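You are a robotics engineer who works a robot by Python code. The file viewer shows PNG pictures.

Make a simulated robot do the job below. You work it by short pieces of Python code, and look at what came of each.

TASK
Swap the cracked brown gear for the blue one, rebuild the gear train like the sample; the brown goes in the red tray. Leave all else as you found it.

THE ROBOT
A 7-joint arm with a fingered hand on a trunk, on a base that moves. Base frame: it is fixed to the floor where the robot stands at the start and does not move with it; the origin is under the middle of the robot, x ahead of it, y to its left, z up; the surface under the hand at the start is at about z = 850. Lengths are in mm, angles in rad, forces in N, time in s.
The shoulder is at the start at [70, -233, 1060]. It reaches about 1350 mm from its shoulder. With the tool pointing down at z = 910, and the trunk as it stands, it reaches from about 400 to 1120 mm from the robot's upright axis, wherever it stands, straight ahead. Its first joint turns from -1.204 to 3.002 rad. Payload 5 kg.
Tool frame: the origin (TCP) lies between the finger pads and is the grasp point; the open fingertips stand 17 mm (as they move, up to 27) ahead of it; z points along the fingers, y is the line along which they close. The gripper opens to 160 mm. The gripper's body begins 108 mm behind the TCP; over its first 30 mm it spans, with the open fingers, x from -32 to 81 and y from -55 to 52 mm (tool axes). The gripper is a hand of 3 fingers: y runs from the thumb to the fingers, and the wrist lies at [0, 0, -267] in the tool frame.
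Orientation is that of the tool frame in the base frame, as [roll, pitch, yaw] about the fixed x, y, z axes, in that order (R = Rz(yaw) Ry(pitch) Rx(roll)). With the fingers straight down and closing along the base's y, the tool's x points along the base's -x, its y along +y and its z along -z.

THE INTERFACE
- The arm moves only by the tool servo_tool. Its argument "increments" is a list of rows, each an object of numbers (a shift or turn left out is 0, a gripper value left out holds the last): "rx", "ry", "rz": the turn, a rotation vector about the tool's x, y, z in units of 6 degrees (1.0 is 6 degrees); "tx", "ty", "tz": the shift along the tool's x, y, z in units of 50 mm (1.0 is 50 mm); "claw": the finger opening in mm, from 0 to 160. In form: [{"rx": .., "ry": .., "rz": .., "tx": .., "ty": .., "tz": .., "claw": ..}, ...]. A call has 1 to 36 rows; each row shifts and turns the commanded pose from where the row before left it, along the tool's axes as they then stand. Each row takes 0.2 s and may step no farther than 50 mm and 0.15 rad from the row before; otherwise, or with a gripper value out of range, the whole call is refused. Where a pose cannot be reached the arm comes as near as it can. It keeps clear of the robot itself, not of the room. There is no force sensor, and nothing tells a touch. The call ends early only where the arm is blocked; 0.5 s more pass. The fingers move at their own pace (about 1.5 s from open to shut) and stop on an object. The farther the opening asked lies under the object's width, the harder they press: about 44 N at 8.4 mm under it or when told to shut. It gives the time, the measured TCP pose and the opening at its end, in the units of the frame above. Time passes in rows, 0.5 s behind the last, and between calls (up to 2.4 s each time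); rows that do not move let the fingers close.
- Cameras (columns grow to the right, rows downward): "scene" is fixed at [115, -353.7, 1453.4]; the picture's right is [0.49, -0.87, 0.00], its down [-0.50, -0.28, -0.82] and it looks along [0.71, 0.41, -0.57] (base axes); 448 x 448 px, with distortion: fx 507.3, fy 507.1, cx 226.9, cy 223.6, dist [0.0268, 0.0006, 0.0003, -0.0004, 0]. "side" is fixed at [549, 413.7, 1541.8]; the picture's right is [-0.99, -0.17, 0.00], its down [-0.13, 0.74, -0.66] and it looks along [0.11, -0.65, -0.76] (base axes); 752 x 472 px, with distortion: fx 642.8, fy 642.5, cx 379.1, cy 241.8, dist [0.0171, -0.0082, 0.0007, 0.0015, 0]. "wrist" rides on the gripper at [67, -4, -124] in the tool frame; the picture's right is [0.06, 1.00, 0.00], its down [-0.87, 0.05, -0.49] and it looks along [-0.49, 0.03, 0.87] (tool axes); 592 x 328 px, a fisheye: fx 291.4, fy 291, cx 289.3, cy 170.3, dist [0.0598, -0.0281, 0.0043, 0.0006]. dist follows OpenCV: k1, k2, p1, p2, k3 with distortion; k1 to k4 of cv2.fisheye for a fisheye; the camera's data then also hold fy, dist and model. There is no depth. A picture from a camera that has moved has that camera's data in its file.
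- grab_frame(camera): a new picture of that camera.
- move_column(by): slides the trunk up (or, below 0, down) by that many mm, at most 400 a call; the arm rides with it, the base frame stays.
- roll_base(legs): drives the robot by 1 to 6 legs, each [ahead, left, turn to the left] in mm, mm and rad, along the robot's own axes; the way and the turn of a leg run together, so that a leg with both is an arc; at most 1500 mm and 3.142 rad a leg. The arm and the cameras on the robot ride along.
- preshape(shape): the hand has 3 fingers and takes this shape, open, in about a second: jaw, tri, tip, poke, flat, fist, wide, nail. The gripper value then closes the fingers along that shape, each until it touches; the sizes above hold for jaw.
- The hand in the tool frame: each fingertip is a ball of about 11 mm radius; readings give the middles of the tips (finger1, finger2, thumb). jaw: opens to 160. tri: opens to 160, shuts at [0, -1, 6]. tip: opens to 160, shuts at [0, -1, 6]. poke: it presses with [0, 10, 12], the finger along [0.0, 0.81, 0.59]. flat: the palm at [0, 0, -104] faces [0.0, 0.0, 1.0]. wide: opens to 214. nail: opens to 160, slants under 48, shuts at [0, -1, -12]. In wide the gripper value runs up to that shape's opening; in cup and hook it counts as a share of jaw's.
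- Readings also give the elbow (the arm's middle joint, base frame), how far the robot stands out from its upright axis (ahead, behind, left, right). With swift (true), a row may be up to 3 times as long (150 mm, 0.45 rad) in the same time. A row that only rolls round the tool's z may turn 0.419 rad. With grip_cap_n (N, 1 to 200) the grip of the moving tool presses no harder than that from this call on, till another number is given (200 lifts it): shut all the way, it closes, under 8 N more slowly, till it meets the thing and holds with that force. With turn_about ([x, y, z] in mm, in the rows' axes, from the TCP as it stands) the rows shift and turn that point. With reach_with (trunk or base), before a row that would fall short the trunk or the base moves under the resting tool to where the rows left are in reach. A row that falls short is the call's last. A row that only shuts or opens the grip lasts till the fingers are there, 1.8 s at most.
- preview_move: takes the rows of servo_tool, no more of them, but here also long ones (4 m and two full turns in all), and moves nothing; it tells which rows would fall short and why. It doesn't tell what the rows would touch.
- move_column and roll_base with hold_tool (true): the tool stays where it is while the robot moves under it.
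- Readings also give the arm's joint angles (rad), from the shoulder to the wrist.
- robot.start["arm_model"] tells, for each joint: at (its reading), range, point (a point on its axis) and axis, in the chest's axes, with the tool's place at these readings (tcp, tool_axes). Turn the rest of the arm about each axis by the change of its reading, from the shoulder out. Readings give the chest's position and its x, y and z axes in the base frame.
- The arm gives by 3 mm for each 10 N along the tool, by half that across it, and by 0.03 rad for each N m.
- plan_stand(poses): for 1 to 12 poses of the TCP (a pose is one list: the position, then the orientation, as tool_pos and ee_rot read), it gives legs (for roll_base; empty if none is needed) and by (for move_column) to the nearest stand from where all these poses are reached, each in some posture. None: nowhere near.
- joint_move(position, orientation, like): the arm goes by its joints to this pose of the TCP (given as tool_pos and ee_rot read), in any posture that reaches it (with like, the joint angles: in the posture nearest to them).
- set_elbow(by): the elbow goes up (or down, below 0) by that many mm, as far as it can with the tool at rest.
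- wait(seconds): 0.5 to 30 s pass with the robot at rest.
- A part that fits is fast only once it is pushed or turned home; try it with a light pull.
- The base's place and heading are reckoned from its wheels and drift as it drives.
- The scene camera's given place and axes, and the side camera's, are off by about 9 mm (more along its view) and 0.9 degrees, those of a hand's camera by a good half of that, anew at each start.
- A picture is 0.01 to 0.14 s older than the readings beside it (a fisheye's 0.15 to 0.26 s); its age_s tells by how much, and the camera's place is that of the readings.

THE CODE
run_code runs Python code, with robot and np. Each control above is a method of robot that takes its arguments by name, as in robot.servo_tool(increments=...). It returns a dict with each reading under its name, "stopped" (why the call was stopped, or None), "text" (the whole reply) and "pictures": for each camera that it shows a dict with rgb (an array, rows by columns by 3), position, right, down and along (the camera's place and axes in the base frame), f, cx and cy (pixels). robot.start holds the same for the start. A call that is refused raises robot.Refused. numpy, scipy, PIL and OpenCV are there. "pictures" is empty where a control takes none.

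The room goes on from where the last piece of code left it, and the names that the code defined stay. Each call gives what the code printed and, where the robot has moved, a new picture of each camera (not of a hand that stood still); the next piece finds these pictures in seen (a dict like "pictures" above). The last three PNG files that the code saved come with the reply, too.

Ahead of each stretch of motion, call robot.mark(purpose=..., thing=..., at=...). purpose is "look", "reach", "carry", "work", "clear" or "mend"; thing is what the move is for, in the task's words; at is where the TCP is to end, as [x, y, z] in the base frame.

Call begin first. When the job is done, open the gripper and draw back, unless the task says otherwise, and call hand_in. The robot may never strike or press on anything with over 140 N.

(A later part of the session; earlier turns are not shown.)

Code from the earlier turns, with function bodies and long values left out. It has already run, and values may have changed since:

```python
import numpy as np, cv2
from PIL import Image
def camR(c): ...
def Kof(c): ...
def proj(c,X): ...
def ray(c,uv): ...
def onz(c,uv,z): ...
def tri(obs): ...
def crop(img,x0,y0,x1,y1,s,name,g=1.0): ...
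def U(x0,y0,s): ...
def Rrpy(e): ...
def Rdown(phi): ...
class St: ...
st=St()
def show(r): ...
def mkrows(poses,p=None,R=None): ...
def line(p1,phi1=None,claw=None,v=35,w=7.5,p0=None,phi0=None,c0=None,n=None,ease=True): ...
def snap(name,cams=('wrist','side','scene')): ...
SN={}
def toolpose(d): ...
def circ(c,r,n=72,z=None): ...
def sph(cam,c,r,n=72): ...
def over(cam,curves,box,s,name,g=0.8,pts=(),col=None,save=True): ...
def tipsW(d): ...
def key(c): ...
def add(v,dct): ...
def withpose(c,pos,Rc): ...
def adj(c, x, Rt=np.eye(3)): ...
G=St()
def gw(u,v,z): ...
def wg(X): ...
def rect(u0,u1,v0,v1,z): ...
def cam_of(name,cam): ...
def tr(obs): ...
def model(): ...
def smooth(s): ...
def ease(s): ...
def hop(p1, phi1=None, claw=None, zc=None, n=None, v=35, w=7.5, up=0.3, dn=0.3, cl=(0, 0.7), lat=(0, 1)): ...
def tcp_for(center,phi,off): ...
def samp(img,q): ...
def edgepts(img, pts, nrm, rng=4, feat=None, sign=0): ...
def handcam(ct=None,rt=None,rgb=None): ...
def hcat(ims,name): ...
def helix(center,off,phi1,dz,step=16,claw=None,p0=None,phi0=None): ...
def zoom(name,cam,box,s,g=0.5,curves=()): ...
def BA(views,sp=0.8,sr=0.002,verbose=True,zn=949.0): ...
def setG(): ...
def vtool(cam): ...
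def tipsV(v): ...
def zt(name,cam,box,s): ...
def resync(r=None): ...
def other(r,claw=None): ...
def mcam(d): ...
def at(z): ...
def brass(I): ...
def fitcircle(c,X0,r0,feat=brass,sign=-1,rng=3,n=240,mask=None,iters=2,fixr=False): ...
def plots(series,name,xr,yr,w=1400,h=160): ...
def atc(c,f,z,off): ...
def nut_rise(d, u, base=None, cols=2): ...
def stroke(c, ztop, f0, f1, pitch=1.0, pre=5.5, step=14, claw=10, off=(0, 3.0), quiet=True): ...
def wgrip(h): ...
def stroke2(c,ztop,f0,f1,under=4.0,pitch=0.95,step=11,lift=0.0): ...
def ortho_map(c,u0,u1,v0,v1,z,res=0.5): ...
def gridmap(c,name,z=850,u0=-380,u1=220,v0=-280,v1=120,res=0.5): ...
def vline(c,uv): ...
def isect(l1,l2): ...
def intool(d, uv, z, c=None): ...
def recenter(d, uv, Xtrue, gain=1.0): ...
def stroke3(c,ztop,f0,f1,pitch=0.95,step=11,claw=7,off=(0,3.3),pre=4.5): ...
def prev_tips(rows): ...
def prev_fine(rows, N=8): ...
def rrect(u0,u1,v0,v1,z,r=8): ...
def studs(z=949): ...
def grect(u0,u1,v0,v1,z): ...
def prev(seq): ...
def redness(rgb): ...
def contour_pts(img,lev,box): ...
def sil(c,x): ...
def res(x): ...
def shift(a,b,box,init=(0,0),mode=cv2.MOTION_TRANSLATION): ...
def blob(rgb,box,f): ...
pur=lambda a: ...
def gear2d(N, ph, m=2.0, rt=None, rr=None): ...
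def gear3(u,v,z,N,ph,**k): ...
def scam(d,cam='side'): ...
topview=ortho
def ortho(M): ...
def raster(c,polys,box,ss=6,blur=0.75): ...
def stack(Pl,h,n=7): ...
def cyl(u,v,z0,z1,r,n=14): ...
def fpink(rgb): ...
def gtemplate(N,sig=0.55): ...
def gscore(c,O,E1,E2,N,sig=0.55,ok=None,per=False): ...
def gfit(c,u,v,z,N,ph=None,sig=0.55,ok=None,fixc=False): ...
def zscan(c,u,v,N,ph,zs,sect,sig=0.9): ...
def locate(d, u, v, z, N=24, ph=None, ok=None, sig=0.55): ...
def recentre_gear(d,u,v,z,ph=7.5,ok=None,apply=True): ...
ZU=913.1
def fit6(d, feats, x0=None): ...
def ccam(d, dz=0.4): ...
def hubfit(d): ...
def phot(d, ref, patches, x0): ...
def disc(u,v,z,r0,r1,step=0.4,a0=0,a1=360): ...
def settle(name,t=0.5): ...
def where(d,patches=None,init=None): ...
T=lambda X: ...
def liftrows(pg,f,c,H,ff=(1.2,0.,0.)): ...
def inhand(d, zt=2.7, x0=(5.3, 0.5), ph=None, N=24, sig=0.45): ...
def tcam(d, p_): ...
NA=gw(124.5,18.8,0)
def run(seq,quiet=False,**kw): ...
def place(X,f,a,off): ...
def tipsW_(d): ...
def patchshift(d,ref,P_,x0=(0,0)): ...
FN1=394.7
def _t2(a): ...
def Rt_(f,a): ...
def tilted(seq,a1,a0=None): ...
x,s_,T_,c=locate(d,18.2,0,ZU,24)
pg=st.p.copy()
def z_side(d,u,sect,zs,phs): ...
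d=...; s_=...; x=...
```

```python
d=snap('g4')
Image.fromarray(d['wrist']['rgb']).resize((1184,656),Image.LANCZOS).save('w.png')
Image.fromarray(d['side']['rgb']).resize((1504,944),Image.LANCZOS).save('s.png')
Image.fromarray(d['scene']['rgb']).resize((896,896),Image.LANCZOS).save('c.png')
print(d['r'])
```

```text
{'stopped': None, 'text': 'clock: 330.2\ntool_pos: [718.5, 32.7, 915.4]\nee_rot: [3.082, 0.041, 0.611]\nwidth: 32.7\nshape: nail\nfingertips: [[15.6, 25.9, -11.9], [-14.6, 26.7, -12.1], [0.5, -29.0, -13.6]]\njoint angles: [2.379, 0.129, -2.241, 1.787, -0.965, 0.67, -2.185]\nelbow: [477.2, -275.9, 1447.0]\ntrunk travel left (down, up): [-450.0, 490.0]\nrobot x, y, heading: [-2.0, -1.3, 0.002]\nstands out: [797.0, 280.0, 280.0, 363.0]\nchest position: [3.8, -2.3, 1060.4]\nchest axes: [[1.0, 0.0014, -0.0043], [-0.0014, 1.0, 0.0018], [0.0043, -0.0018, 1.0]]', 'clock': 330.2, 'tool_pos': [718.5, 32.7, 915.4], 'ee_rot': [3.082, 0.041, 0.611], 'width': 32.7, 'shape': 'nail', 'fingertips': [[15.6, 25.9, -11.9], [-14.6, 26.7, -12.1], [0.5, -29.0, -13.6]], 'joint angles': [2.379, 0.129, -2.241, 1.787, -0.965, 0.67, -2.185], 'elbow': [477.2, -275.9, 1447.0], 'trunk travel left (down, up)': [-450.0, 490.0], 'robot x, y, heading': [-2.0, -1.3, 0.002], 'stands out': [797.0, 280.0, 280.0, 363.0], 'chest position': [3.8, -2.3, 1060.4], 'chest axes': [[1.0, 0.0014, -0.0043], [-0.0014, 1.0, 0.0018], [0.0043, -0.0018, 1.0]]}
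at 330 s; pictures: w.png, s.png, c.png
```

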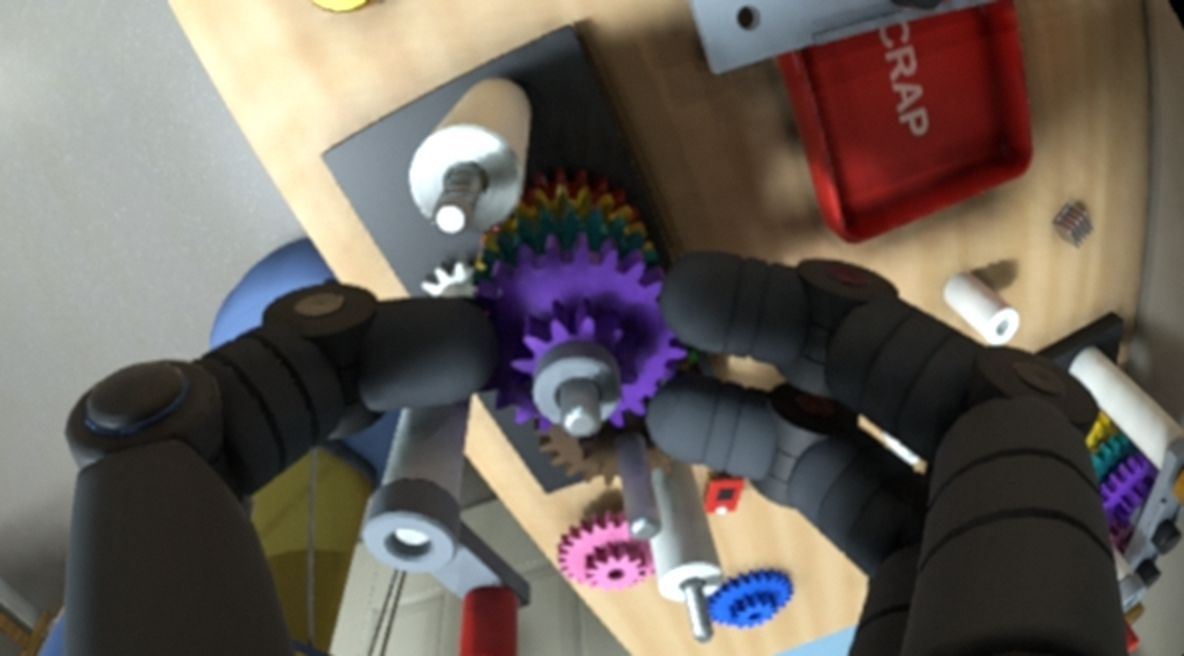

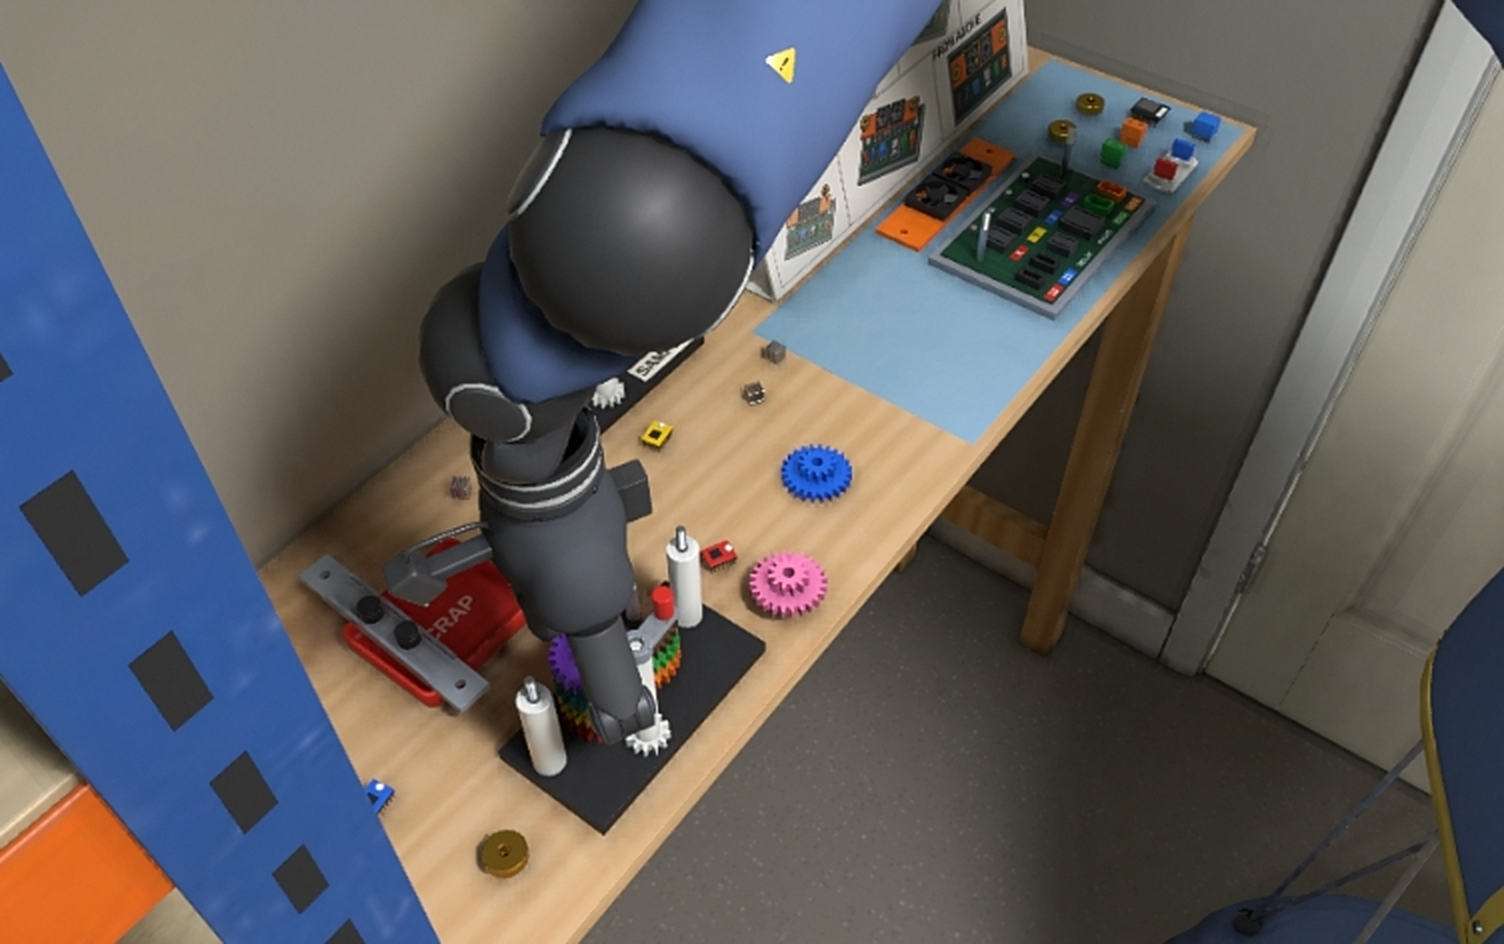

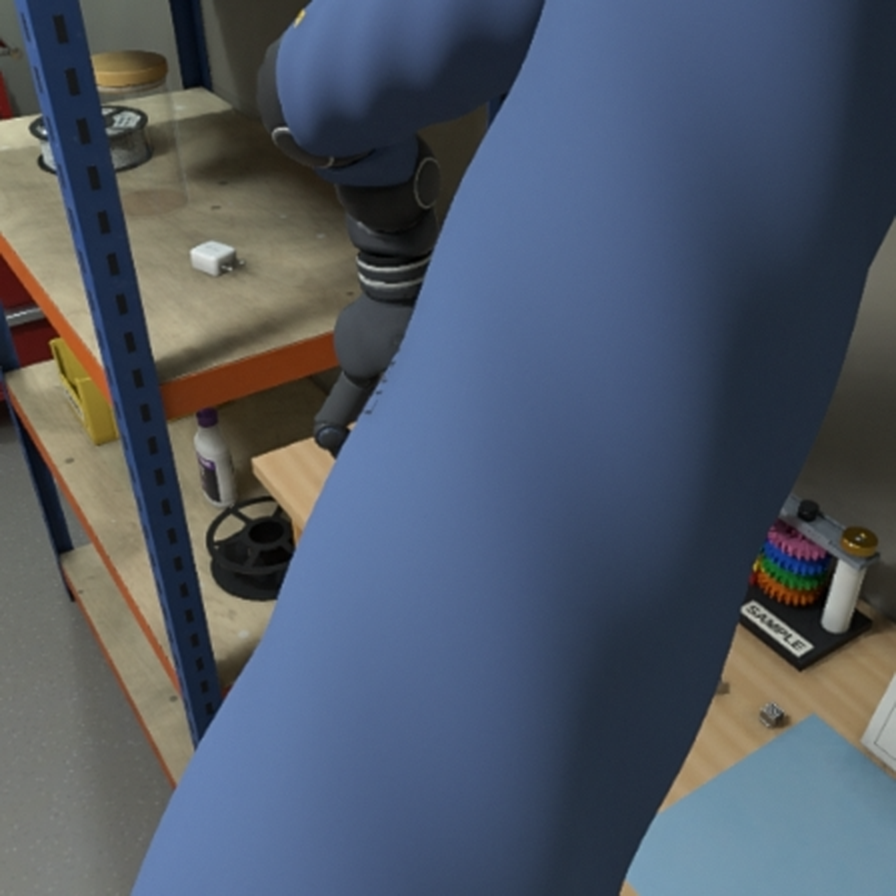

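```python
import linecache
print(pg, run.__code__.co_filename)
ks=[k for k in linecache.cache.keys() if not k.endswith('.py') or 'piece' in k or 'code' in k.lower()]
print(len(ks),ks[-8:])
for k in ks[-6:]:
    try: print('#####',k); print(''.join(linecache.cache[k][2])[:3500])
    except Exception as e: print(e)
for n in ['f7','f8','g0','g1','g2','g3']:
    d=SN[n]; print(n,d['cmd'][0],d['cmd'][2:],d['r']['tool_pos'],d['r']['width'],d['r']['fingertips'],d['r']['shape'])
    print(np.round(np.c_[wg(tipsW_(d))[:,:2]-[18.2,0],tipsW_(d)[:,2]],1).tolist())
```

```text
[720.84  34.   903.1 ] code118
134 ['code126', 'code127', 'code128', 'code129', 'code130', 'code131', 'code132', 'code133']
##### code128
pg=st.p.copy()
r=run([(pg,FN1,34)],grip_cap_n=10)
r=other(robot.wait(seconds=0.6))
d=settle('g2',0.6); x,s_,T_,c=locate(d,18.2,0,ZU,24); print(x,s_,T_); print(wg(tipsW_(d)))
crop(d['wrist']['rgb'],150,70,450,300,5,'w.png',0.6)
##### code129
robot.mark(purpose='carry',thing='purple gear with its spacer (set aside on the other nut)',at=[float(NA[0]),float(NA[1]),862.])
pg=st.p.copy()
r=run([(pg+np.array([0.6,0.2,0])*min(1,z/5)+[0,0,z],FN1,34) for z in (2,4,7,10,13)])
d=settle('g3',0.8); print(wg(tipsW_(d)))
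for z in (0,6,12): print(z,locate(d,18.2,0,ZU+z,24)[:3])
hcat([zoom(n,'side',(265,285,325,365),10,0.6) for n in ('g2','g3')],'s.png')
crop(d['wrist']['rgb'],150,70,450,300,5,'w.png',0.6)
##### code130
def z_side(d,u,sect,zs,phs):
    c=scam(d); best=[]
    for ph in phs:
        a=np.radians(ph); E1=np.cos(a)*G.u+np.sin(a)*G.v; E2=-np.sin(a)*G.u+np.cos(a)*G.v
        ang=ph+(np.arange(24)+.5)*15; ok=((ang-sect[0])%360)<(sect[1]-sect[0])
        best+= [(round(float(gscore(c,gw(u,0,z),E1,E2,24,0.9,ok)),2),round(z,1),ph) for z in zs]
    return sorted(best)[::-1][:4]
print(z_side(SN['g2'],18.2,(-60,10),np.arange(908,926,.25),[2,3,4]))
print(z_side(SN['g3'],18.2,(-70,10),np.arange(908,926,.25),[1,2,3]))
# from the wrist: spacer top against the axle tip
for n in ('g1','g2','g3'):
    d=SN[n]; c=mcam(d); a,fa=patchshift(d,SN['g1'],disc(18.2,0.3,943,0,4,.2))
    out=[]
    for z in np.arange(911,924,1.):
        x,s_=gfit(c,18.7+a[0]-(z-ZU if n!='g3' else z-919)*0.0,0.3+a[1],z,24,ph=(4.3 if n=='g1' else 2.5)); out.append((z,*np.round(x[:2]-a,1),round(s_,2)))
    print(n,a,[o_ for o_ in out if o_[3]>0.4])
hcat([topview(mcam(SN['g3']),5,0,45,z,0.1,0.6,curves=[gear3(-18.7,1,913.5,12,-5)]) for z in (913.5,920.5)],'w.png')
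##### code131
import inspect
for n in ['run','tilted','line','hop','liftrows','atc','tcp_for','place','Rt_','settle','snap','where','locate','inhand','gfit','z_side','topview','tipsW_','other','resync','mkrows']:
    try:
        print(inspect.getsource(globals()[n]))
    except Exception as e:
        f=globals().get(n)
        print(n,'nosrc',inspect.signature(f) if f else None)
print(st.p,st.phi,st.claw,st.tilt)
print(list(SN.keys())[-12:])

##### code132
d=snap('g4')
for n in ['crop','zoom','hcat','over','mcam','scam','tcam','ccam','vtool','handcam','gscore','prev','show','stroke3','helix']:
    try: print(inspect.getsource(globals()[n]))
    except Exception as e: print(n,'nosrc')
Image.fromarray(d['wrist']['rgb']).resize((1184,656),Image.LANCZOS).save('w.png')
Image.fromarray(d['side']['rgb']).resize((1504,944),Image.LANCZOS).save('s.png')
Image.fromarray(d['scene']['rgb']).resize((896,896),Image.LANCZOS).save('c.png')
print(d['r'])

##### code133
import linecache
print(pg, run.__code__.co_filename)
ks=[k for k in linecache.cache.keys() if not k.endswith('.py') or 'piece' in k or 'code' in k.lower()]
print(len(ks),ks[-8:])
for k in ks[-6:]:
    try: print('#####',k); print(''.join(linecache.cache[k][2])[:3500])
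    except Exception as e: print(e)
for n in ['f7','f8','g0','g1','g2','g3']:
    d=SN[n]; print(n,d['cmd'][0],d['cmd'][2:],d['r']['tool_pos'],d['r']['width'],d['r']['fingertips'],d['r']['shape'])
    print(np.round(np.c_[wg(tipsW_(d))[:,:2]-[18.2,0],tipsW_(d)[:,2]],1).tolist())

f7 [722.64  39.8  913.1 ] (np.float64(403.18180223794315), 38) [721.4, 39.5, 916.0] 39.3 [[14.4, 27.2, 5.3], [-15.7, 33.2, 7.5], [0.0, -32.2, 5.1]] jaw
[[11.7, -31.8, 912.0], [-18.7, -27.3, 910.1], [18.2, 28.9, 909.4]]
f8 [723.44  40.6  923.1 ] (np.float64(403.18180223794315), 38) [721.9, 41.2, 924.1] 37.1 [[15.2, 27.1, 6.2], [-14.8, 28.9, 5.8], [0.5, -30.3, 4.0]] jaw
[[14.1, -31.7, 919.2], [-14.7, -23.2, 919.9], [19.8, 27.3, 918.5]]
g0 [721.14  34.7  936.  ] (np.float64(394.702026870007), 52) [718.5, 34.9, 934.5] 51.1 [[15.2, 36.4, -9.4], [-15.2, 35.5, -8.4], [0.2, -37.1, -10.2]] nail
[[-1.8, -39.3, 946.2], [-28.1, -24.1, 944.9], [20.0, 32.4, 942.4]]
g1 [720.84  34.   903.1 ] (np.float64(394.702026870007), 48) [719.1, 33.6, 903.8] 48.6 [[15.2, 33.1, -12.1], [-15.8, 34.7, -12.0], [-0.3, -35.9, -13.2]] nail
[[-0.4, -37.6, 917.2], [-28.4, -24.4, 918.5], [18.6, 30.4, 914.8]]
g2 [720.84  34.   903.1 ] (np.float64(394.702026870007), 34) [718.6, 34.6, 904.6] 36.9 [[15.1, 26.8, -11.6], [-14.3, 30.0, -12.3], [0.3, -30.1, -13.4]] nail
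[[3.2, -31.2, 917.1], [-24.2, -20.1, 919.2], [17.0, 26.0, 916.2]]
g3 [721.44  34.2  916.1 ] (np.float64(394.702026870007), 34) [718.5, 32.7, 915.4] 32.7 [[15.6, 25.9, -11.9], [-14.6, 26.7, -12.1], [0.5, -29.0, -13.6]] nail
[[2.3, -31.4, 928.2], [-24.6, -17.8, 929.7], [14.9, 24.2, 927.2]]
at 330 s; pictures: none, as the robot has not moved
```

```python
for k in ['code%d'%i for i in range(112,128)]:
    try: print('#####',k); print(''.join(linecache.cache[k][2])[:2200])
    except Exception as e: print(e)
crop(SN['g4']['wrist']['rgb'],170,80,420,260,6,'w.png',0.5)
crop(SN['g2']['wrist']['rgb'],170,80,420,260,6,'w2.png',0.5)
crop(SN['g0']['wrist']['rgb'],150,80,440,260,5,'w3.png',0.5)
```

```text
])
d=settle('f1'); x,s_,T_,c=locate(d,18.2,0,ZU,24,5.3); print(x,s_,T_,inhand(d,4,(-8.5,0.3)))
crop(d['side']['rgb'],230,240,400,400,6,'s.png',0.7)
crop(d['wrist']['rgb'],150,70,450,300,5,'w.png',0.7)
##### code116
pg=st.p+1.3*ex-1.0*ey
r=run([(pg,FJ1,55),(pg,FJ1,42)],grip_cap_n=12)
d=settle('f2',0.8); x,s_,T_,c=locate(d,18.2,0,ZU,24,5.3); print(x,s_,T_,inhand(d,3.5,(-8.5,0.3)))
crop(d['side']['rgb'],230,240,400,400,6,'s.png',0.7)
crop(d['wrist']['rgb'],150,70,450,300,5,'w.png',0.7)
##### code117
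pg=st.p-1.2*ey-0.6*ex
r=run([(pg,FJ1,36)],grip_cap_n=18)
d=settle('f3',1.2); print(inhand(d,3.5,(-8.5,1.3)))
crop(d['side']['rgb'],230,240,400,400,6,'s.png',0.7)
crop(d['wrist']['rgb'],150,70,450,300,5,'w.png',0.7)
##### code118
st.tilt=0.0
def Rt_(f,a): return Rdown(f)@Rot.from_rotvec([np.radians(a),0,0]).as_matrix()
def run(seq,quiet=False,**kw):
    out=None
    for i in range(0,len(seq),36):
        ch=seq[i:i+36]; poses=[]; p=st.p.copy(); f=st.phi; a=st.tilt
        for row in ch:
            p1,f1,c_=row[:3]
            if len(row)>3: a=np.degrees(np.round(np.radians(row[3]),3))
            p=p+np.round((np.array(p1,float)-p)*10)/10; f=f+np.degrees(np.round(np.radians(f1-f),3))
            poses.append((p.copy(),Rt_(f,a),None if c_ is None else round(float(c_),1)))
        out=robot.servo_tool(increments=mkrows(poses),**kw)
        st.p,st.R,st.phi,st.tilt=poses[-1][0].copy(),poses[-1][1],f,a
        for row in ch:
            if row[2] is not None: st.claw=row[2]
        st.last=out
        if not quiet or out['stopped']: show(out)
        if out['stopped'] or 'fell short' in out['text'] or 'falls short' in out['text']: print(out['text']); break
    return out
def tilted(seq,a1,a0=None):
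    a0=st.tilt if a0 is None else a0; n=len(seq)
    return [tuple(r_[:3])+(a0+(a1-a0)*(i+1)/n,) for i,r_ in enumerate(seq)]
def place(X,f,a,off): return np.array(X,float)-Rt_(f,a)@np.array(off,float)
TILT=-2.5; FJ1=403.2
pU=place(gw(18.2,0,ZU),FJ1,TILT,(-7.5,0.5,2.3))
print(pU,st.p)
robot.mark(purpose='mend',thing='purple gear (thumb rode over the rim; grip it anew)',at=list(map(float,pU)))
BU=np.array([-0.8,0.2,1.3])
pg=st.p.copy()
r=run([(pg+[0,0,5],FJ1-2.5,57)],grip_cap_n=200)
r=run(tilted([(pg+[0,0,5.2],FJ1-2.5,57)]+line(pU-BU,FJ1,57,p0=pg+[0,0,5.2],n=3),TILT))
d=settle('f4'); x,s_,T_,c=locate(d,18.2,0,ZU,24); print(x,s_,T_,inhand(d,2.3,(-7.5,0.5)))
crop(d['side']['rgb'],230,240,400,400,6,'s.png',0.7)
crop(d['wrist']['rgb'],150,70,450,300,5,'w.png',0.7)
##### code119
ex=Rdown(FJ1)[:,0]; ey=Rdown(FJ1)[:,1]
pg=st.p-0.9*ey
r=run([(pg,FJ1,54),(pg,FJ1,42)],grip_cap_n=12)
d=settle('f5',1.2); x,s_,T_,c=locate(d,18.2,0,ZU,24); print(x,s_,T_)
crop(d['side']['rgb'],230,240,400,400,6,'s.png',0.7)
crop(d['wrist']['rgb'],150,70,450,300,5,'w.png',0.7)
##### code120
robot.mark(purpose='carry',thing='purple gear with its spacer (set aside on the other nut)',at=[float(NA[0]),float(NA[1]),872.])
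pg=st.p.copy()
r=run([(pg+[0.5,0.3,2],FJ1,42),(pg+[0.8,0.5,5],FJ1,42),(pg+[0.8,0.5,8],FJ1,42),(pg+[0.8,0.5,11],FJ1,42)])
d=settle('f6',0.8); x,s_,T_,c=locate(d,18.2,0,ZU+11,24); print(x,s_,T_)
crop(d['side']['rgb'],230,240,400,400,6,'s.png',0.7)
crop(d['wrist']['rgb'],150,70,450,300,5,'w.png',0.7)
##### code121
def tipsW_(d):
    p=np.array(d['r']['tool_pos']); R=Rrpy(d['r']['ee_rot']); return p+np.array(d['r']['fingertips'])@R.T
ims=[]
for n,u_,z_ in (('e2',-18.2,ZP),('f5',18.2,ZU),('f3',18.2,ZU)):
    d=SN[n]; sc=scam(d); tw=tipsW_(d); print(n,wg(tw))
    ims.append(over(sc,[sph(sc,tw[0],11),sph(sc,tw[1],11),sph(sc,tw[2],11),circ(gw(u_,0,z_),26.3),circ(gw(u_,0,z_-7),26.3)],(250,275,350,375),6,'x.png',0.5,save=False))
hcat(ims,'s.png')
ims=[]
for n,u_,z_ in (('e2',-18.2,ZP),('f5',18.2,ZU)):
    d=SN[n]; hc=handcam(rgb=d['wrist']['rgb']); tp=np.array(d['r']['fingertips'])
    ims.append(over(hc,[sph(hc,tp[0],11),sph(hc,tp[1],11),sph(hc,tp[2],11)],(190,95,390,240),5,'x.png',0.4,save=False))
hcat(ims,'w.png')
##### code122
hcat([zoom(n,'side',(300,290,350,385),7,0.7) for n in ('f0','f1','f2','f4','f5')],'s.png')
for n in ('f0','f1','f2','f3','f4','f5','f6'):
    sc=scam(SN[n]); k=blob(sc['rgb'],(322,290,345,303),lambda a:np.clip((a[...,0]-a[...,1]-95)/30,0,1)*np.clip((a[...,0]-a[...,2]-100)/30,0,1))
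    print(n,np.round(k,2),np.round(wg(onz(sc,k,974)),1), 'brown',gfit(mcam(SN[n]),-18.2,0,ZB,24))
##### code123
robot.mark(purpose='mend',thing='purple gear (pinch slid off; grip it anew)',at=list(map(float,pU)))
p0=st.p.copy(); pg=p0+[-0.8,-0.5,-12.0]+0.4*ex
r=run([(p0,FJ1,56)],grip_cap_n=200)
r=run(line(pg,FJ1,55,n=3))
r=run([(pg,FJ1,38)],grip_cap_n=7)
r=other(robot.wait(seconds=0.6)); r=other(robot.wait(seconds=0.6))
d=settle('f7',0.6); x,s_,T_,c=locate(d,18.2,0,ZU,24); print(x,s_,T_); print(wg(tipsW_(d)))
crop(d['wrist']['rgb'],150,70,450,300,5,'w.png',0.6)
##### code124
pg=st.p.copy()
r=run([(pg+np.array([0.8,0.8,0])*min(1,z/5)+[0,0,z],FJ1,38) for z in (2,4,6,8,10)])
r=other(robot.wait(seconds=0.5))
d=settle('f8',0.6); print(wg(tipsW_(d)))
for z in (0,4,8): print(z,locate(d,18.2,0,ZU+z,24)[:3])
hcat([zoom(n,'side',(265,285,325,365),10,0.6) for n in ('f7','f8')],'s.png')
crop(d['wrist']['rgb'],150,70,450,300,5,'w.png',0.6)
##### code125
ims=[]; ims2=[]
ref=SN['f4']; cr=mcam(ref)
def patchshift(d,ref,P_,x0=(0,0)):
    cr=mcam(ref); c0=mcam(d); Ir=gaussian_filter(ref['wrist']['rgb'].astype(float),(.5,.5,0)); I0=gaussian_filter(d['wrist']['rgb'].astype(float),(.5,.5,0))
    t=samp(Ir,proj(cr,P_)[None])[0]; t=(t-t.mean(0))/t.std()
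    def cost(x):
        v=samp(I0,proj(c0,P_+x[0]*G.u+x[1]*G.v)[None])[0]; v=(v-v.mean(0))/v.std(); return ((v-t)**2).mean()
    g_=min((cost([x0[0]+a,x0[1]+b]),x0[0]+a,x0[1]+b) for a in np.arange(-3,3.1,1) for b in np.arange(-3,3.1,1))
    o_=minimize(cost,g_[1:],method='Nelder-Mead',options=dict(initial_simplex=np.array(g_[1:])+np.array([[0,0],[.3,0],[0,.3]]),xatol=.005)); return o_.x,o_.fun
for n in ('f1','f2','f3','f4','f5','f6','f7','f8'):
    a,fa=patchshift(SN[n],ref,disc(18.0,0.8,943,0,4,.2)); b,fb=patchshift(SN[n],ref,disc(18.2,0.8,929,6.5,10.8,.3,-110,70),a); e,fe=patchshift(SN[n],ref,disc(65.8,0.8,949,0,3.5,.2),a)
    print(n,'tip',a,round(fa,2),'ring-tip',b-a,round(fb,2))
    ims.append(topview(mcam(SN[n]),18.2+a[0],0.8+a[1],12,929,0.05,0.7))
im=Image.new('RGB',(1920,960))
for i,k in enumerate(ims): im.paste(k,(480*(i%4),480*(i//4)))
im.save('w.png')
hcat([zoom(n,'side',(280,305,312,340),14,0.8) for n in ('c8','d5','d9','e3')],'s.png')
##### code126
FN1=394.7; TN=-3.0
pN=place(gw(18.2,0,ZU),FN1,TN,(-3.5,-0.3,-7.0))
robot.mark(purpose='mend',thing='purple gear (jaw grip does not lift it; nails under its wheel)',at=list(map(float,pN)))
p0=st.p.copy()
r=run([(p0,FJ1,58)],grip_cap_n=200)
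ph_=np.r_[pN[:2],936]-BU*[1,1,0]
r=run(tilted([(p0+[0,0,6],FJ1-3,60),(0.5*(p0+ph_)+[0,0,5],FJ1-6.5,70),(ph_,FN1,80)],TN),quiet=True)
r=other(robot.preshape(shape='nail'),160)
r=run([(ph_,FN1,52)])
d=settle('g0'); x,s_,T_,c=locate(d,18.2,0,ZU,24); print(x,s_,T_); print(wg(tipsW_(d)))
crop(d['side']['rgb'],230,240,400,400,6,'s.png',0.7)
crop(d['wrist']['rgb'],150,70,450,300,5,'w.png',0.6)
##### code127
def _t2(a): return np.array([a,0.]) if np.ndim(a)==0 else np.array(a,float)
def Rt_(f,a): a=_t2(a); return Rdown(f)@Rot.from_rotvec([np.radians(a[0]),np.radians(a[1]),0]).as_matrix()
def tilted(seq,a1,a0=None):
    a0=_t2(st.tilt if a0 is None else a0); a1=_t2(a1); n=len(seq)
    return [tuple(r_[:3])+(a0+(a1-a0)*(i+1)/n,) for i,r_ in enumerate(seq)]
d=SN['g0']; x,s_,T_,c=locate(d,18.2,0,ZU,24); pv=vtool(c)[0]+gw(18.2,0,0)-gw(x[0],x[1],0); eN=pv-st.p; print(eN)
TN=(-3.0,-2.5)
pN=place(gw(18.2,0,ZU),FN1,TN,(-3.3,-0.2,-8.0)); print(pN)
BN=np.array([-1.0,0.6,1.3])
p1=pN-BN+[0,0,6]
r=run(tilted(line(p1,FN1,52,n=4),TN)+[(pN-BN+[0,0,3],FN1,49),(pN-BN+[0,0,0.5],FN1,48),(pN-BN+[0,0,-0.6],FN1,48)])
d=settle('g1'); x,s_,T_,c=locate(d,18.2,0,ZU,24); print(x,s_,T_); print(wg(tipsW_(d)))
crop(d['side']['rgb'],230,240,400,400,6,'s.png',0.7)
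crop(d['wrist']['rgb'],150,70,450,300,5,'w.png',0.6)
at 330 s; pictures: w.png, w2.png, w3.png
```

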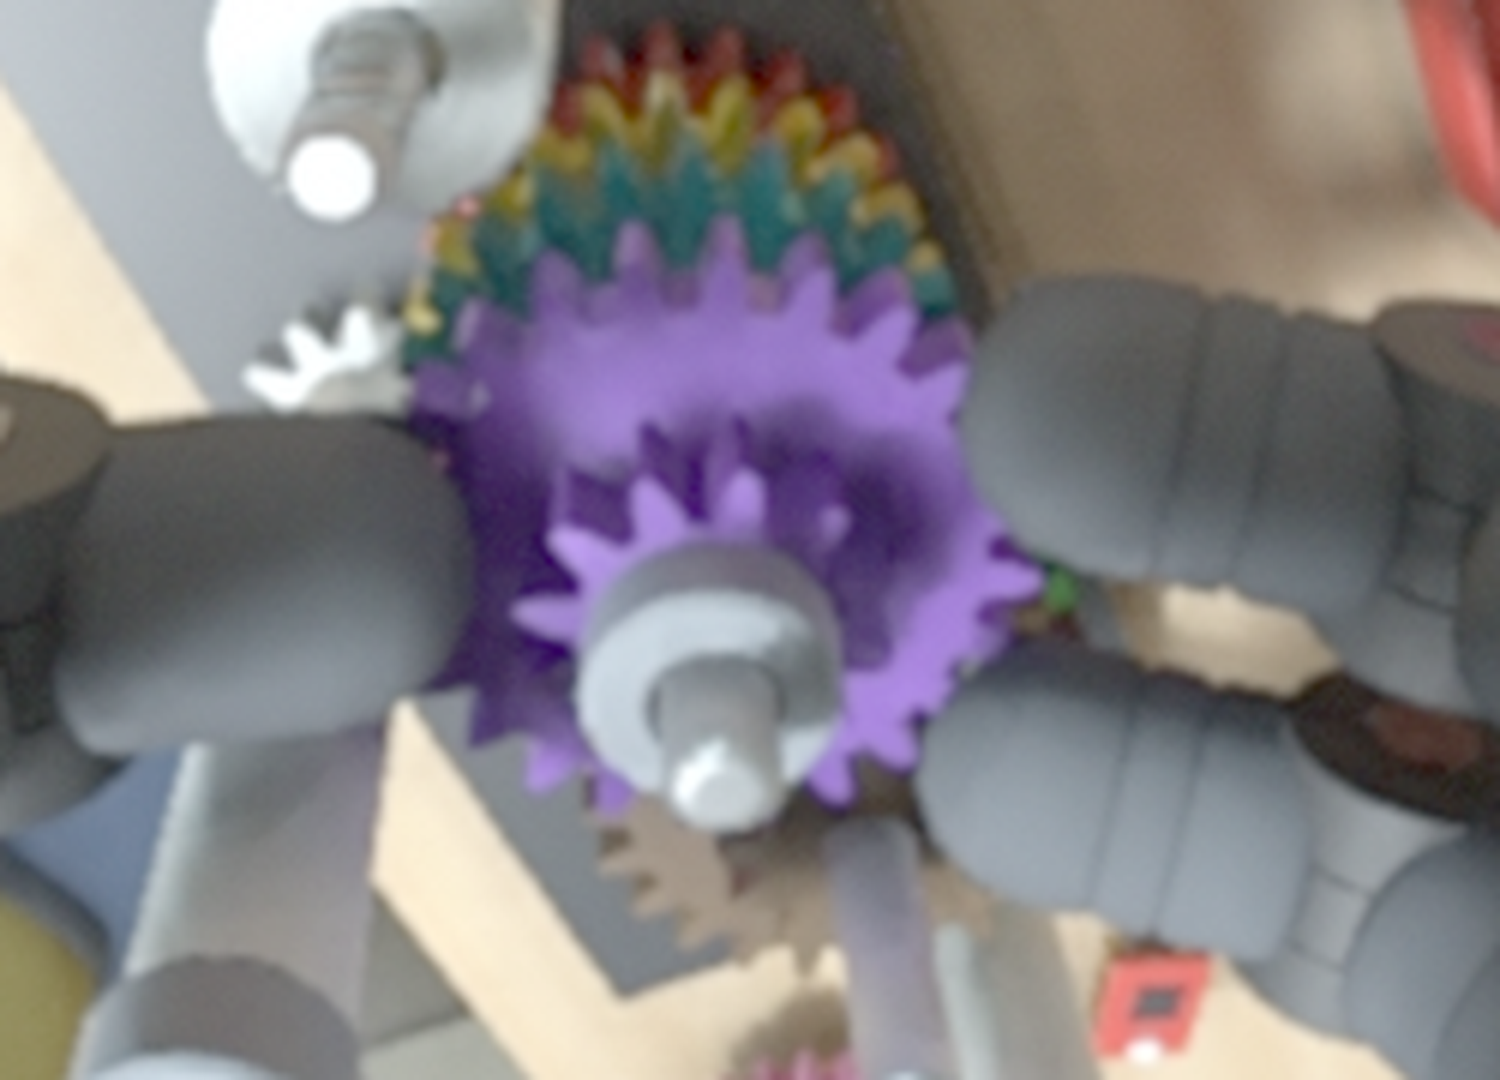

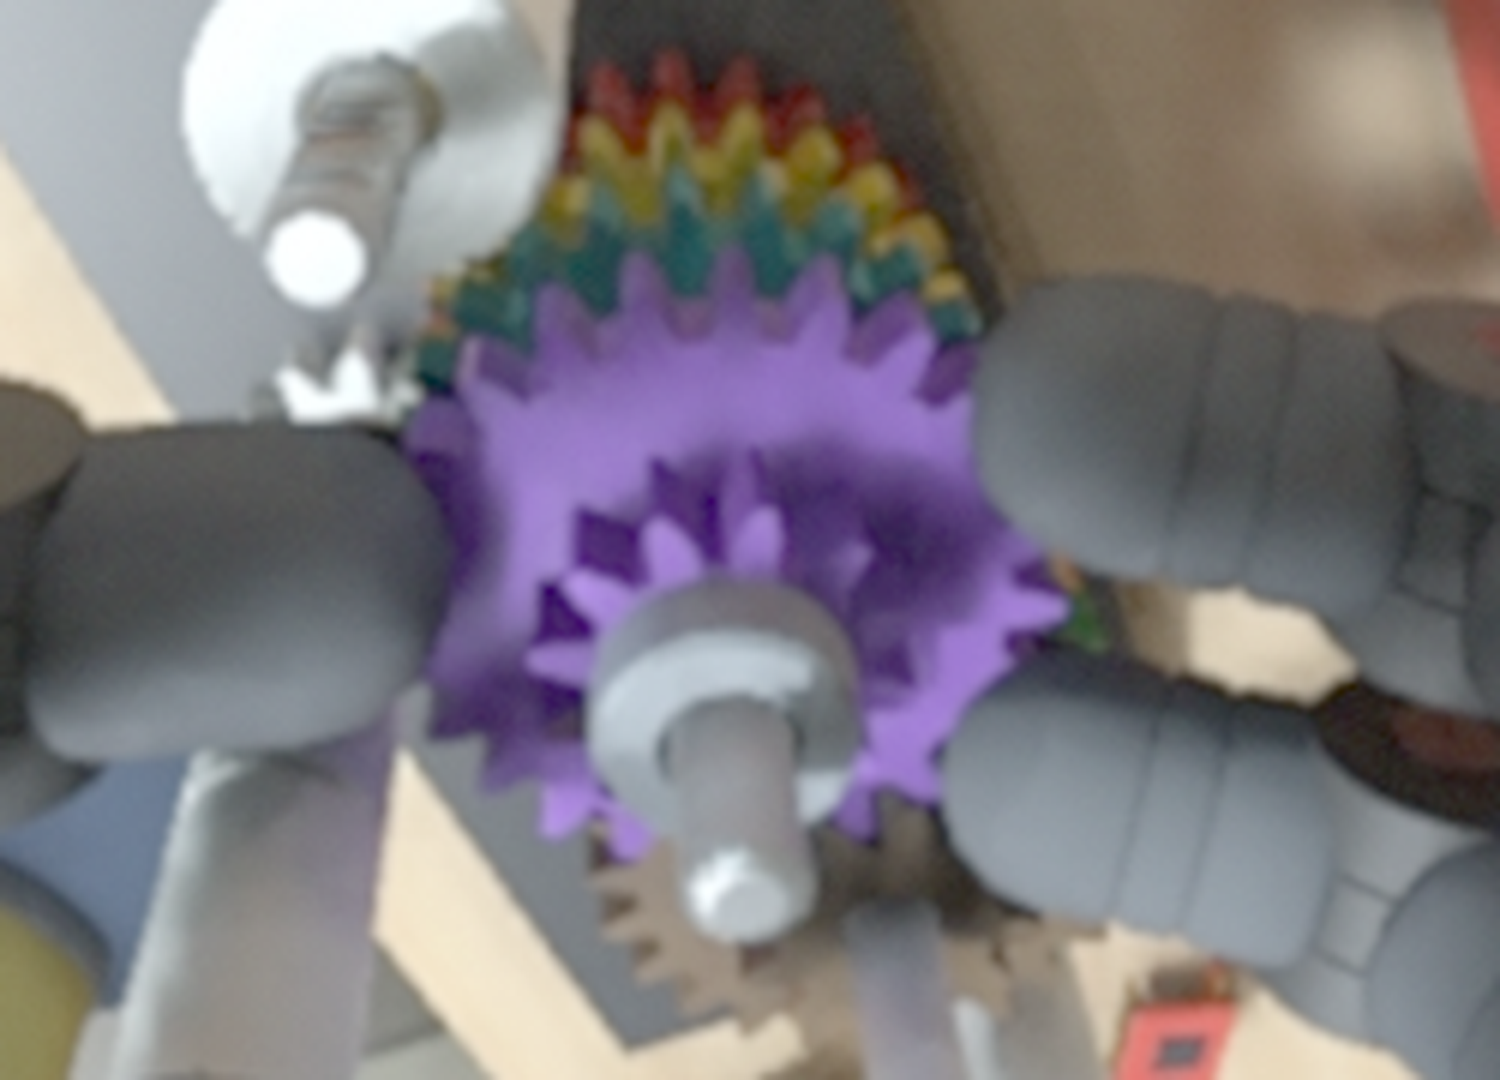

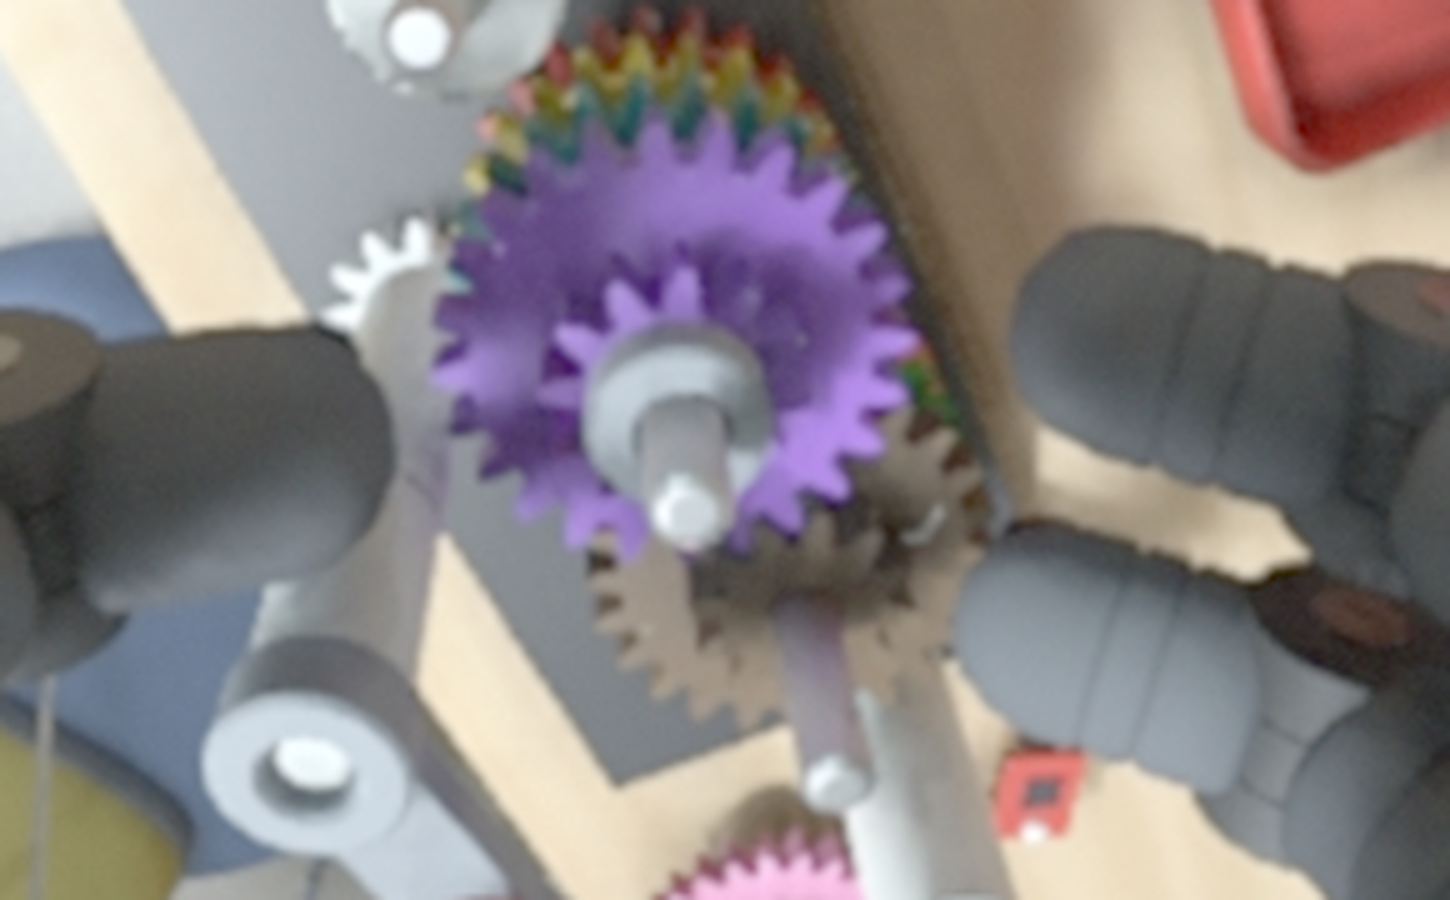

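```python
robot.mark(purpose='carry',thing='purple gear with its spacer (set aside on the other nut)',at=[float(NA[0]),float(NA[1]),862.])
p0=st.p.copy()
r=run([(p0,FN1,27)],grip_cap_n=5)
d=settle('g5',0.6); print(np.round(wg(tipsW_(d))-[18.2,0,0],1))
print(z_side(d,18.2,(-70,10),np.arange(908,930,.25),[0,1,2,3,4]))
print(locate(d,18.2,0,ZU+5,24)[:3])
crop(d['wrist']['rgb'],170,80,420,260,6,'w.png',0.5)
hcat([zoom(n,'side',(265,285,325,365),8,0.6) for n in ('g2','g4','g5')],'s.png')
```

```text
t 330.8 stop None pos [718.5, 32.9, 915.4] d [-2.94 -1.3  -0.7 ] rot err(deg) [-0.26 -0.39  0.39] w 32.0
   tips [[14.6, 25.0, -11.5], [-15.1, 28.3, -10.9], [0.5, -29.0, -13.6]] q [2.379, 0.129, -2.241, 1.787, -0.965, 0.67, -2.183]
t 331.4 stop None pos [718.5, 32.9, 915.4] d [-2.94 -1.3  -0.7 ] rot err(deg) [-0.26 -0.39  0.39] w 32.0
   tips [[14.6, 25.0, -11.5], [-15.1, 28.3, -10.9], [-0.1, -28.6, -12.2]] q [2.379, 0.129, -2.241, 1.787, -0.965, 0.67, -2.183]
[[  2.  -30.  927.8]
 [-25.7 -18.9 928.6]
 [ 14.3  24.1 925.9]]
[(0.79, np.float64(919.2), 4), (0.79, np.float64(919.0), 4), (0.79, np.float64(918.5), 3), (0.79, np.float64(918.2), 3)]
(array([17.2 ,  1.51,  1.87]), np.float64(0.472), array([-4.26, -0.07, -1.08]))
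at 331 s; pictures: scene, wrist, side, w.png, s.png
```

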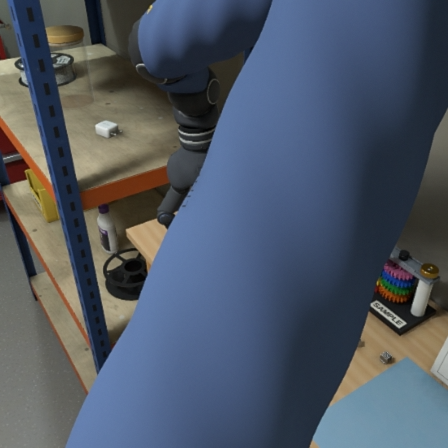

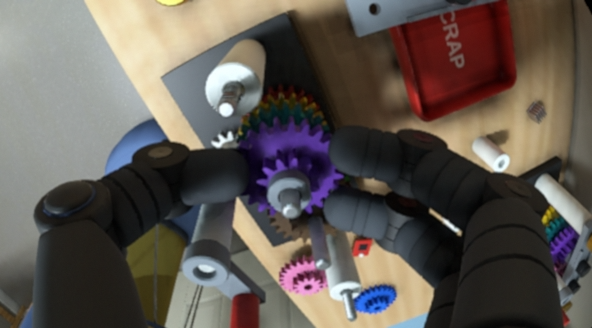

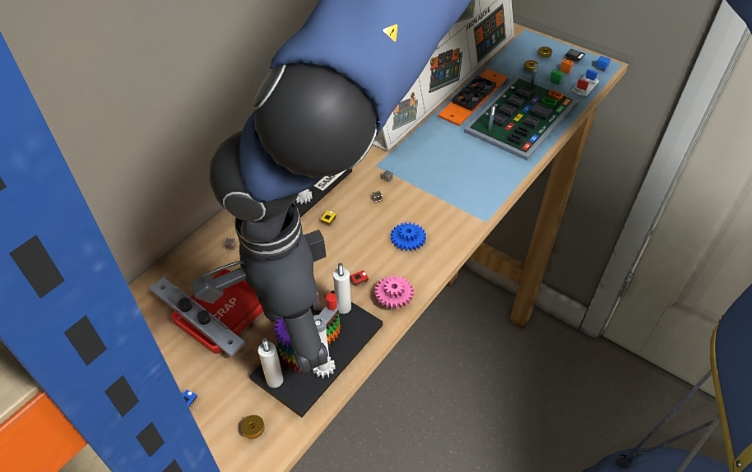

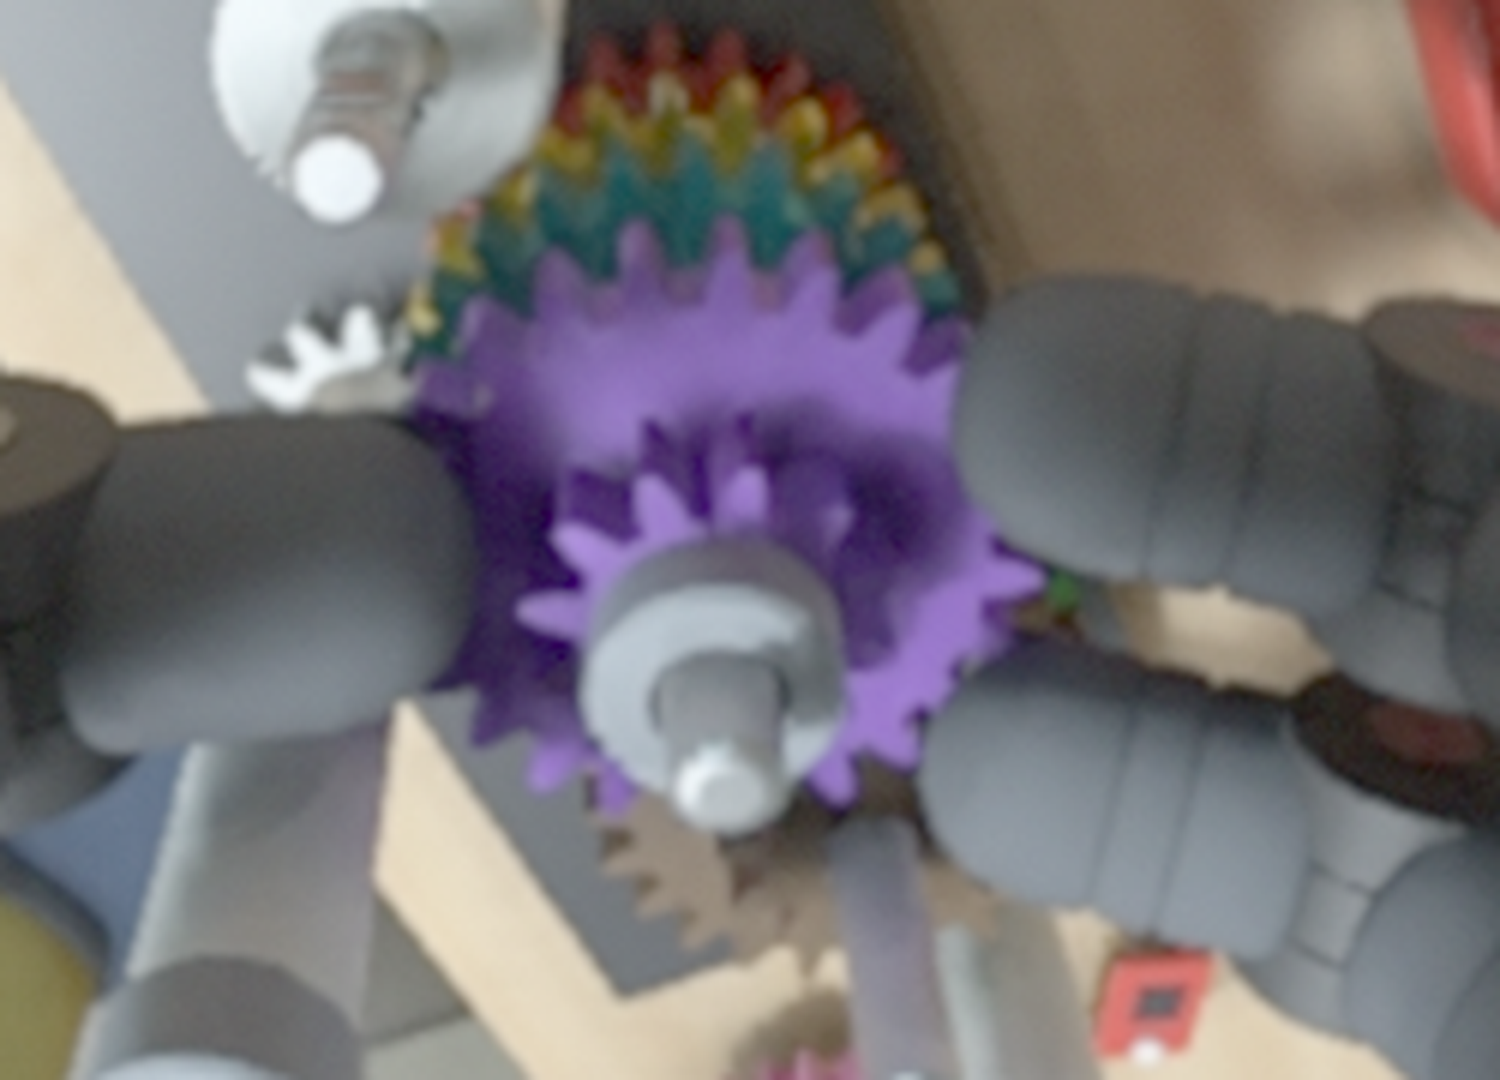

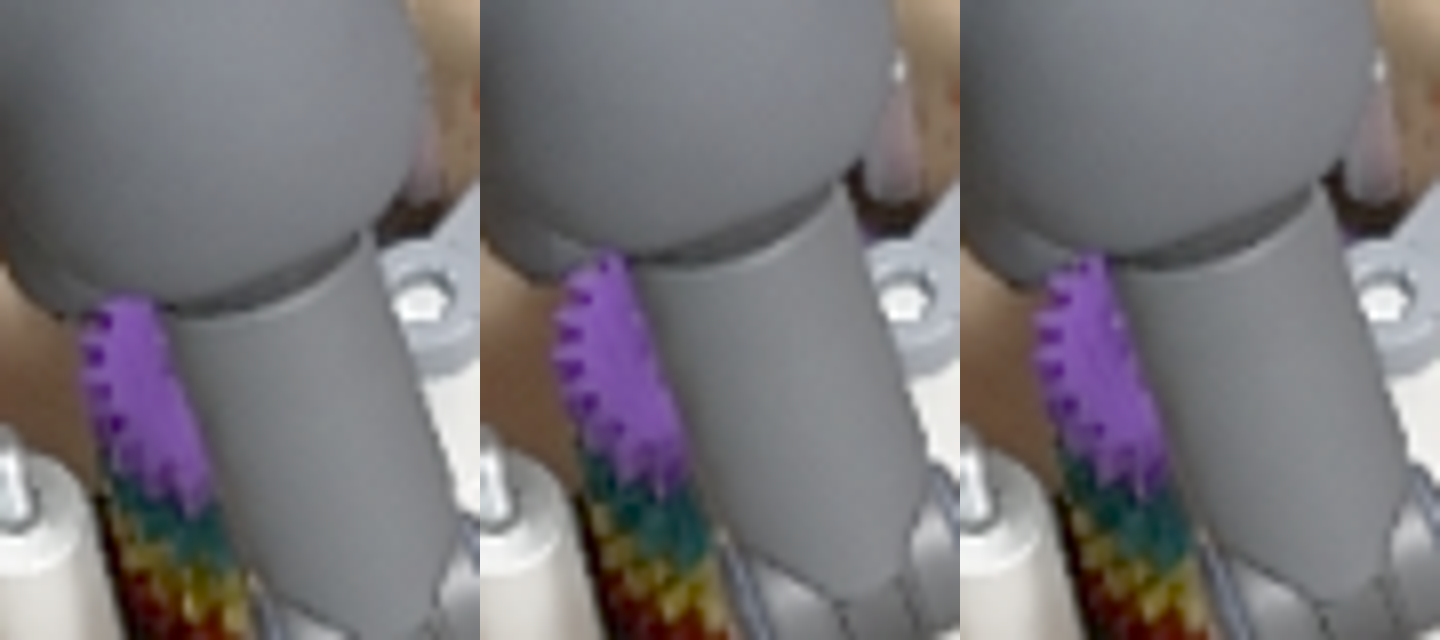

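```python
p0=st.p.copy()
r=run([(p0+np.array([0.2,0.3,0])*min(1,z/4)+[0,0,z],FN1,27) for z in (2,4,6)])
d=settle('g6',0.6); print(np.round(wg(tipsW_(d))-[18.2,0,0],1))
print(z_side(d,18.2,(-70,10),np.arange(908,930,.25),[0,1,2,3,4]))
for z in (5,8,11): print(locate(d,18.2,0,ZU+z,24)[:3])
for n in ('g4','g5','g6'): print(n,inhand(SN[n],-1.5,(-4,0)))
crop(d['wrist']['rgb'],170,80,420,260,6,'w.png',0.5)
hcat([zoom(n,'side',(265,285,325,365),8,0.6) for n in ('g2','g5','g6')],'s.png')
```

```text
t 332.5 stop None pos [719.4, 33.9, 921.8] d [-2.24 -0.6  -0.3 ] rot err(deg) [-0.23 -0.43  0.33] w 31.8
   tips [[14.6, 25.0, -11.5], [-14.4, 26.8, -11.9], [0.3, -29.3, -13.0]] q [2.386, 0.129, -2.239, 1.785, -0.969, 0.677, -2.189]
t 333.1 stop None pos [719.4, 33.9, 922.0] d [-2.24 -0.6  -0.1 ] rot err(deg) [-0.23 -0.43  0.33] w 31.7
   tips [[14.6, 25.0, -11.5], [-14.4, 26.8, -11.9], [0.3, -29.3, -13.0]] q [2.386, 0.129, -2.239, 1.785, -0.969, 0.677, -2.189]
[[  3.3 -30.4 934.4]
 [-23.  -18.2 936. ]
 [ 16.4  24.2 933.2]]
[(0.74, np.float64(924.2), 3), (0.74, np.float64(923.8), 2), (0.74, np.float64(923.5), 2), (0.73, np.float64(925.0), 4)]
(array([17.21, -0.91,  5.89]), np.float64(0.285), array([-3.82,  1.57,  5.6 ]))
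(array([15.8 ,  1.84,  1.91]), np.float64(0.425), array([-6.48, -0.01,  2.6 ]))
(array([17.66,  1.12,  1.91]), np.float64(0.445), array([-4.62, -0.07, -0.48]))
g4 (array([-5.51, -0.08,  1.28, -0.51]), np.float64(0.464))
g5 (array([-5.13,  0.1 ,  0.99, -0.51]), np.float64(0.446))
g6 (array([-5.17,  0.02,  0.8 , -0.54]), np.float64(0.43))
at 333 s; pictures: scene, wrist, side, w.png, s.png
```

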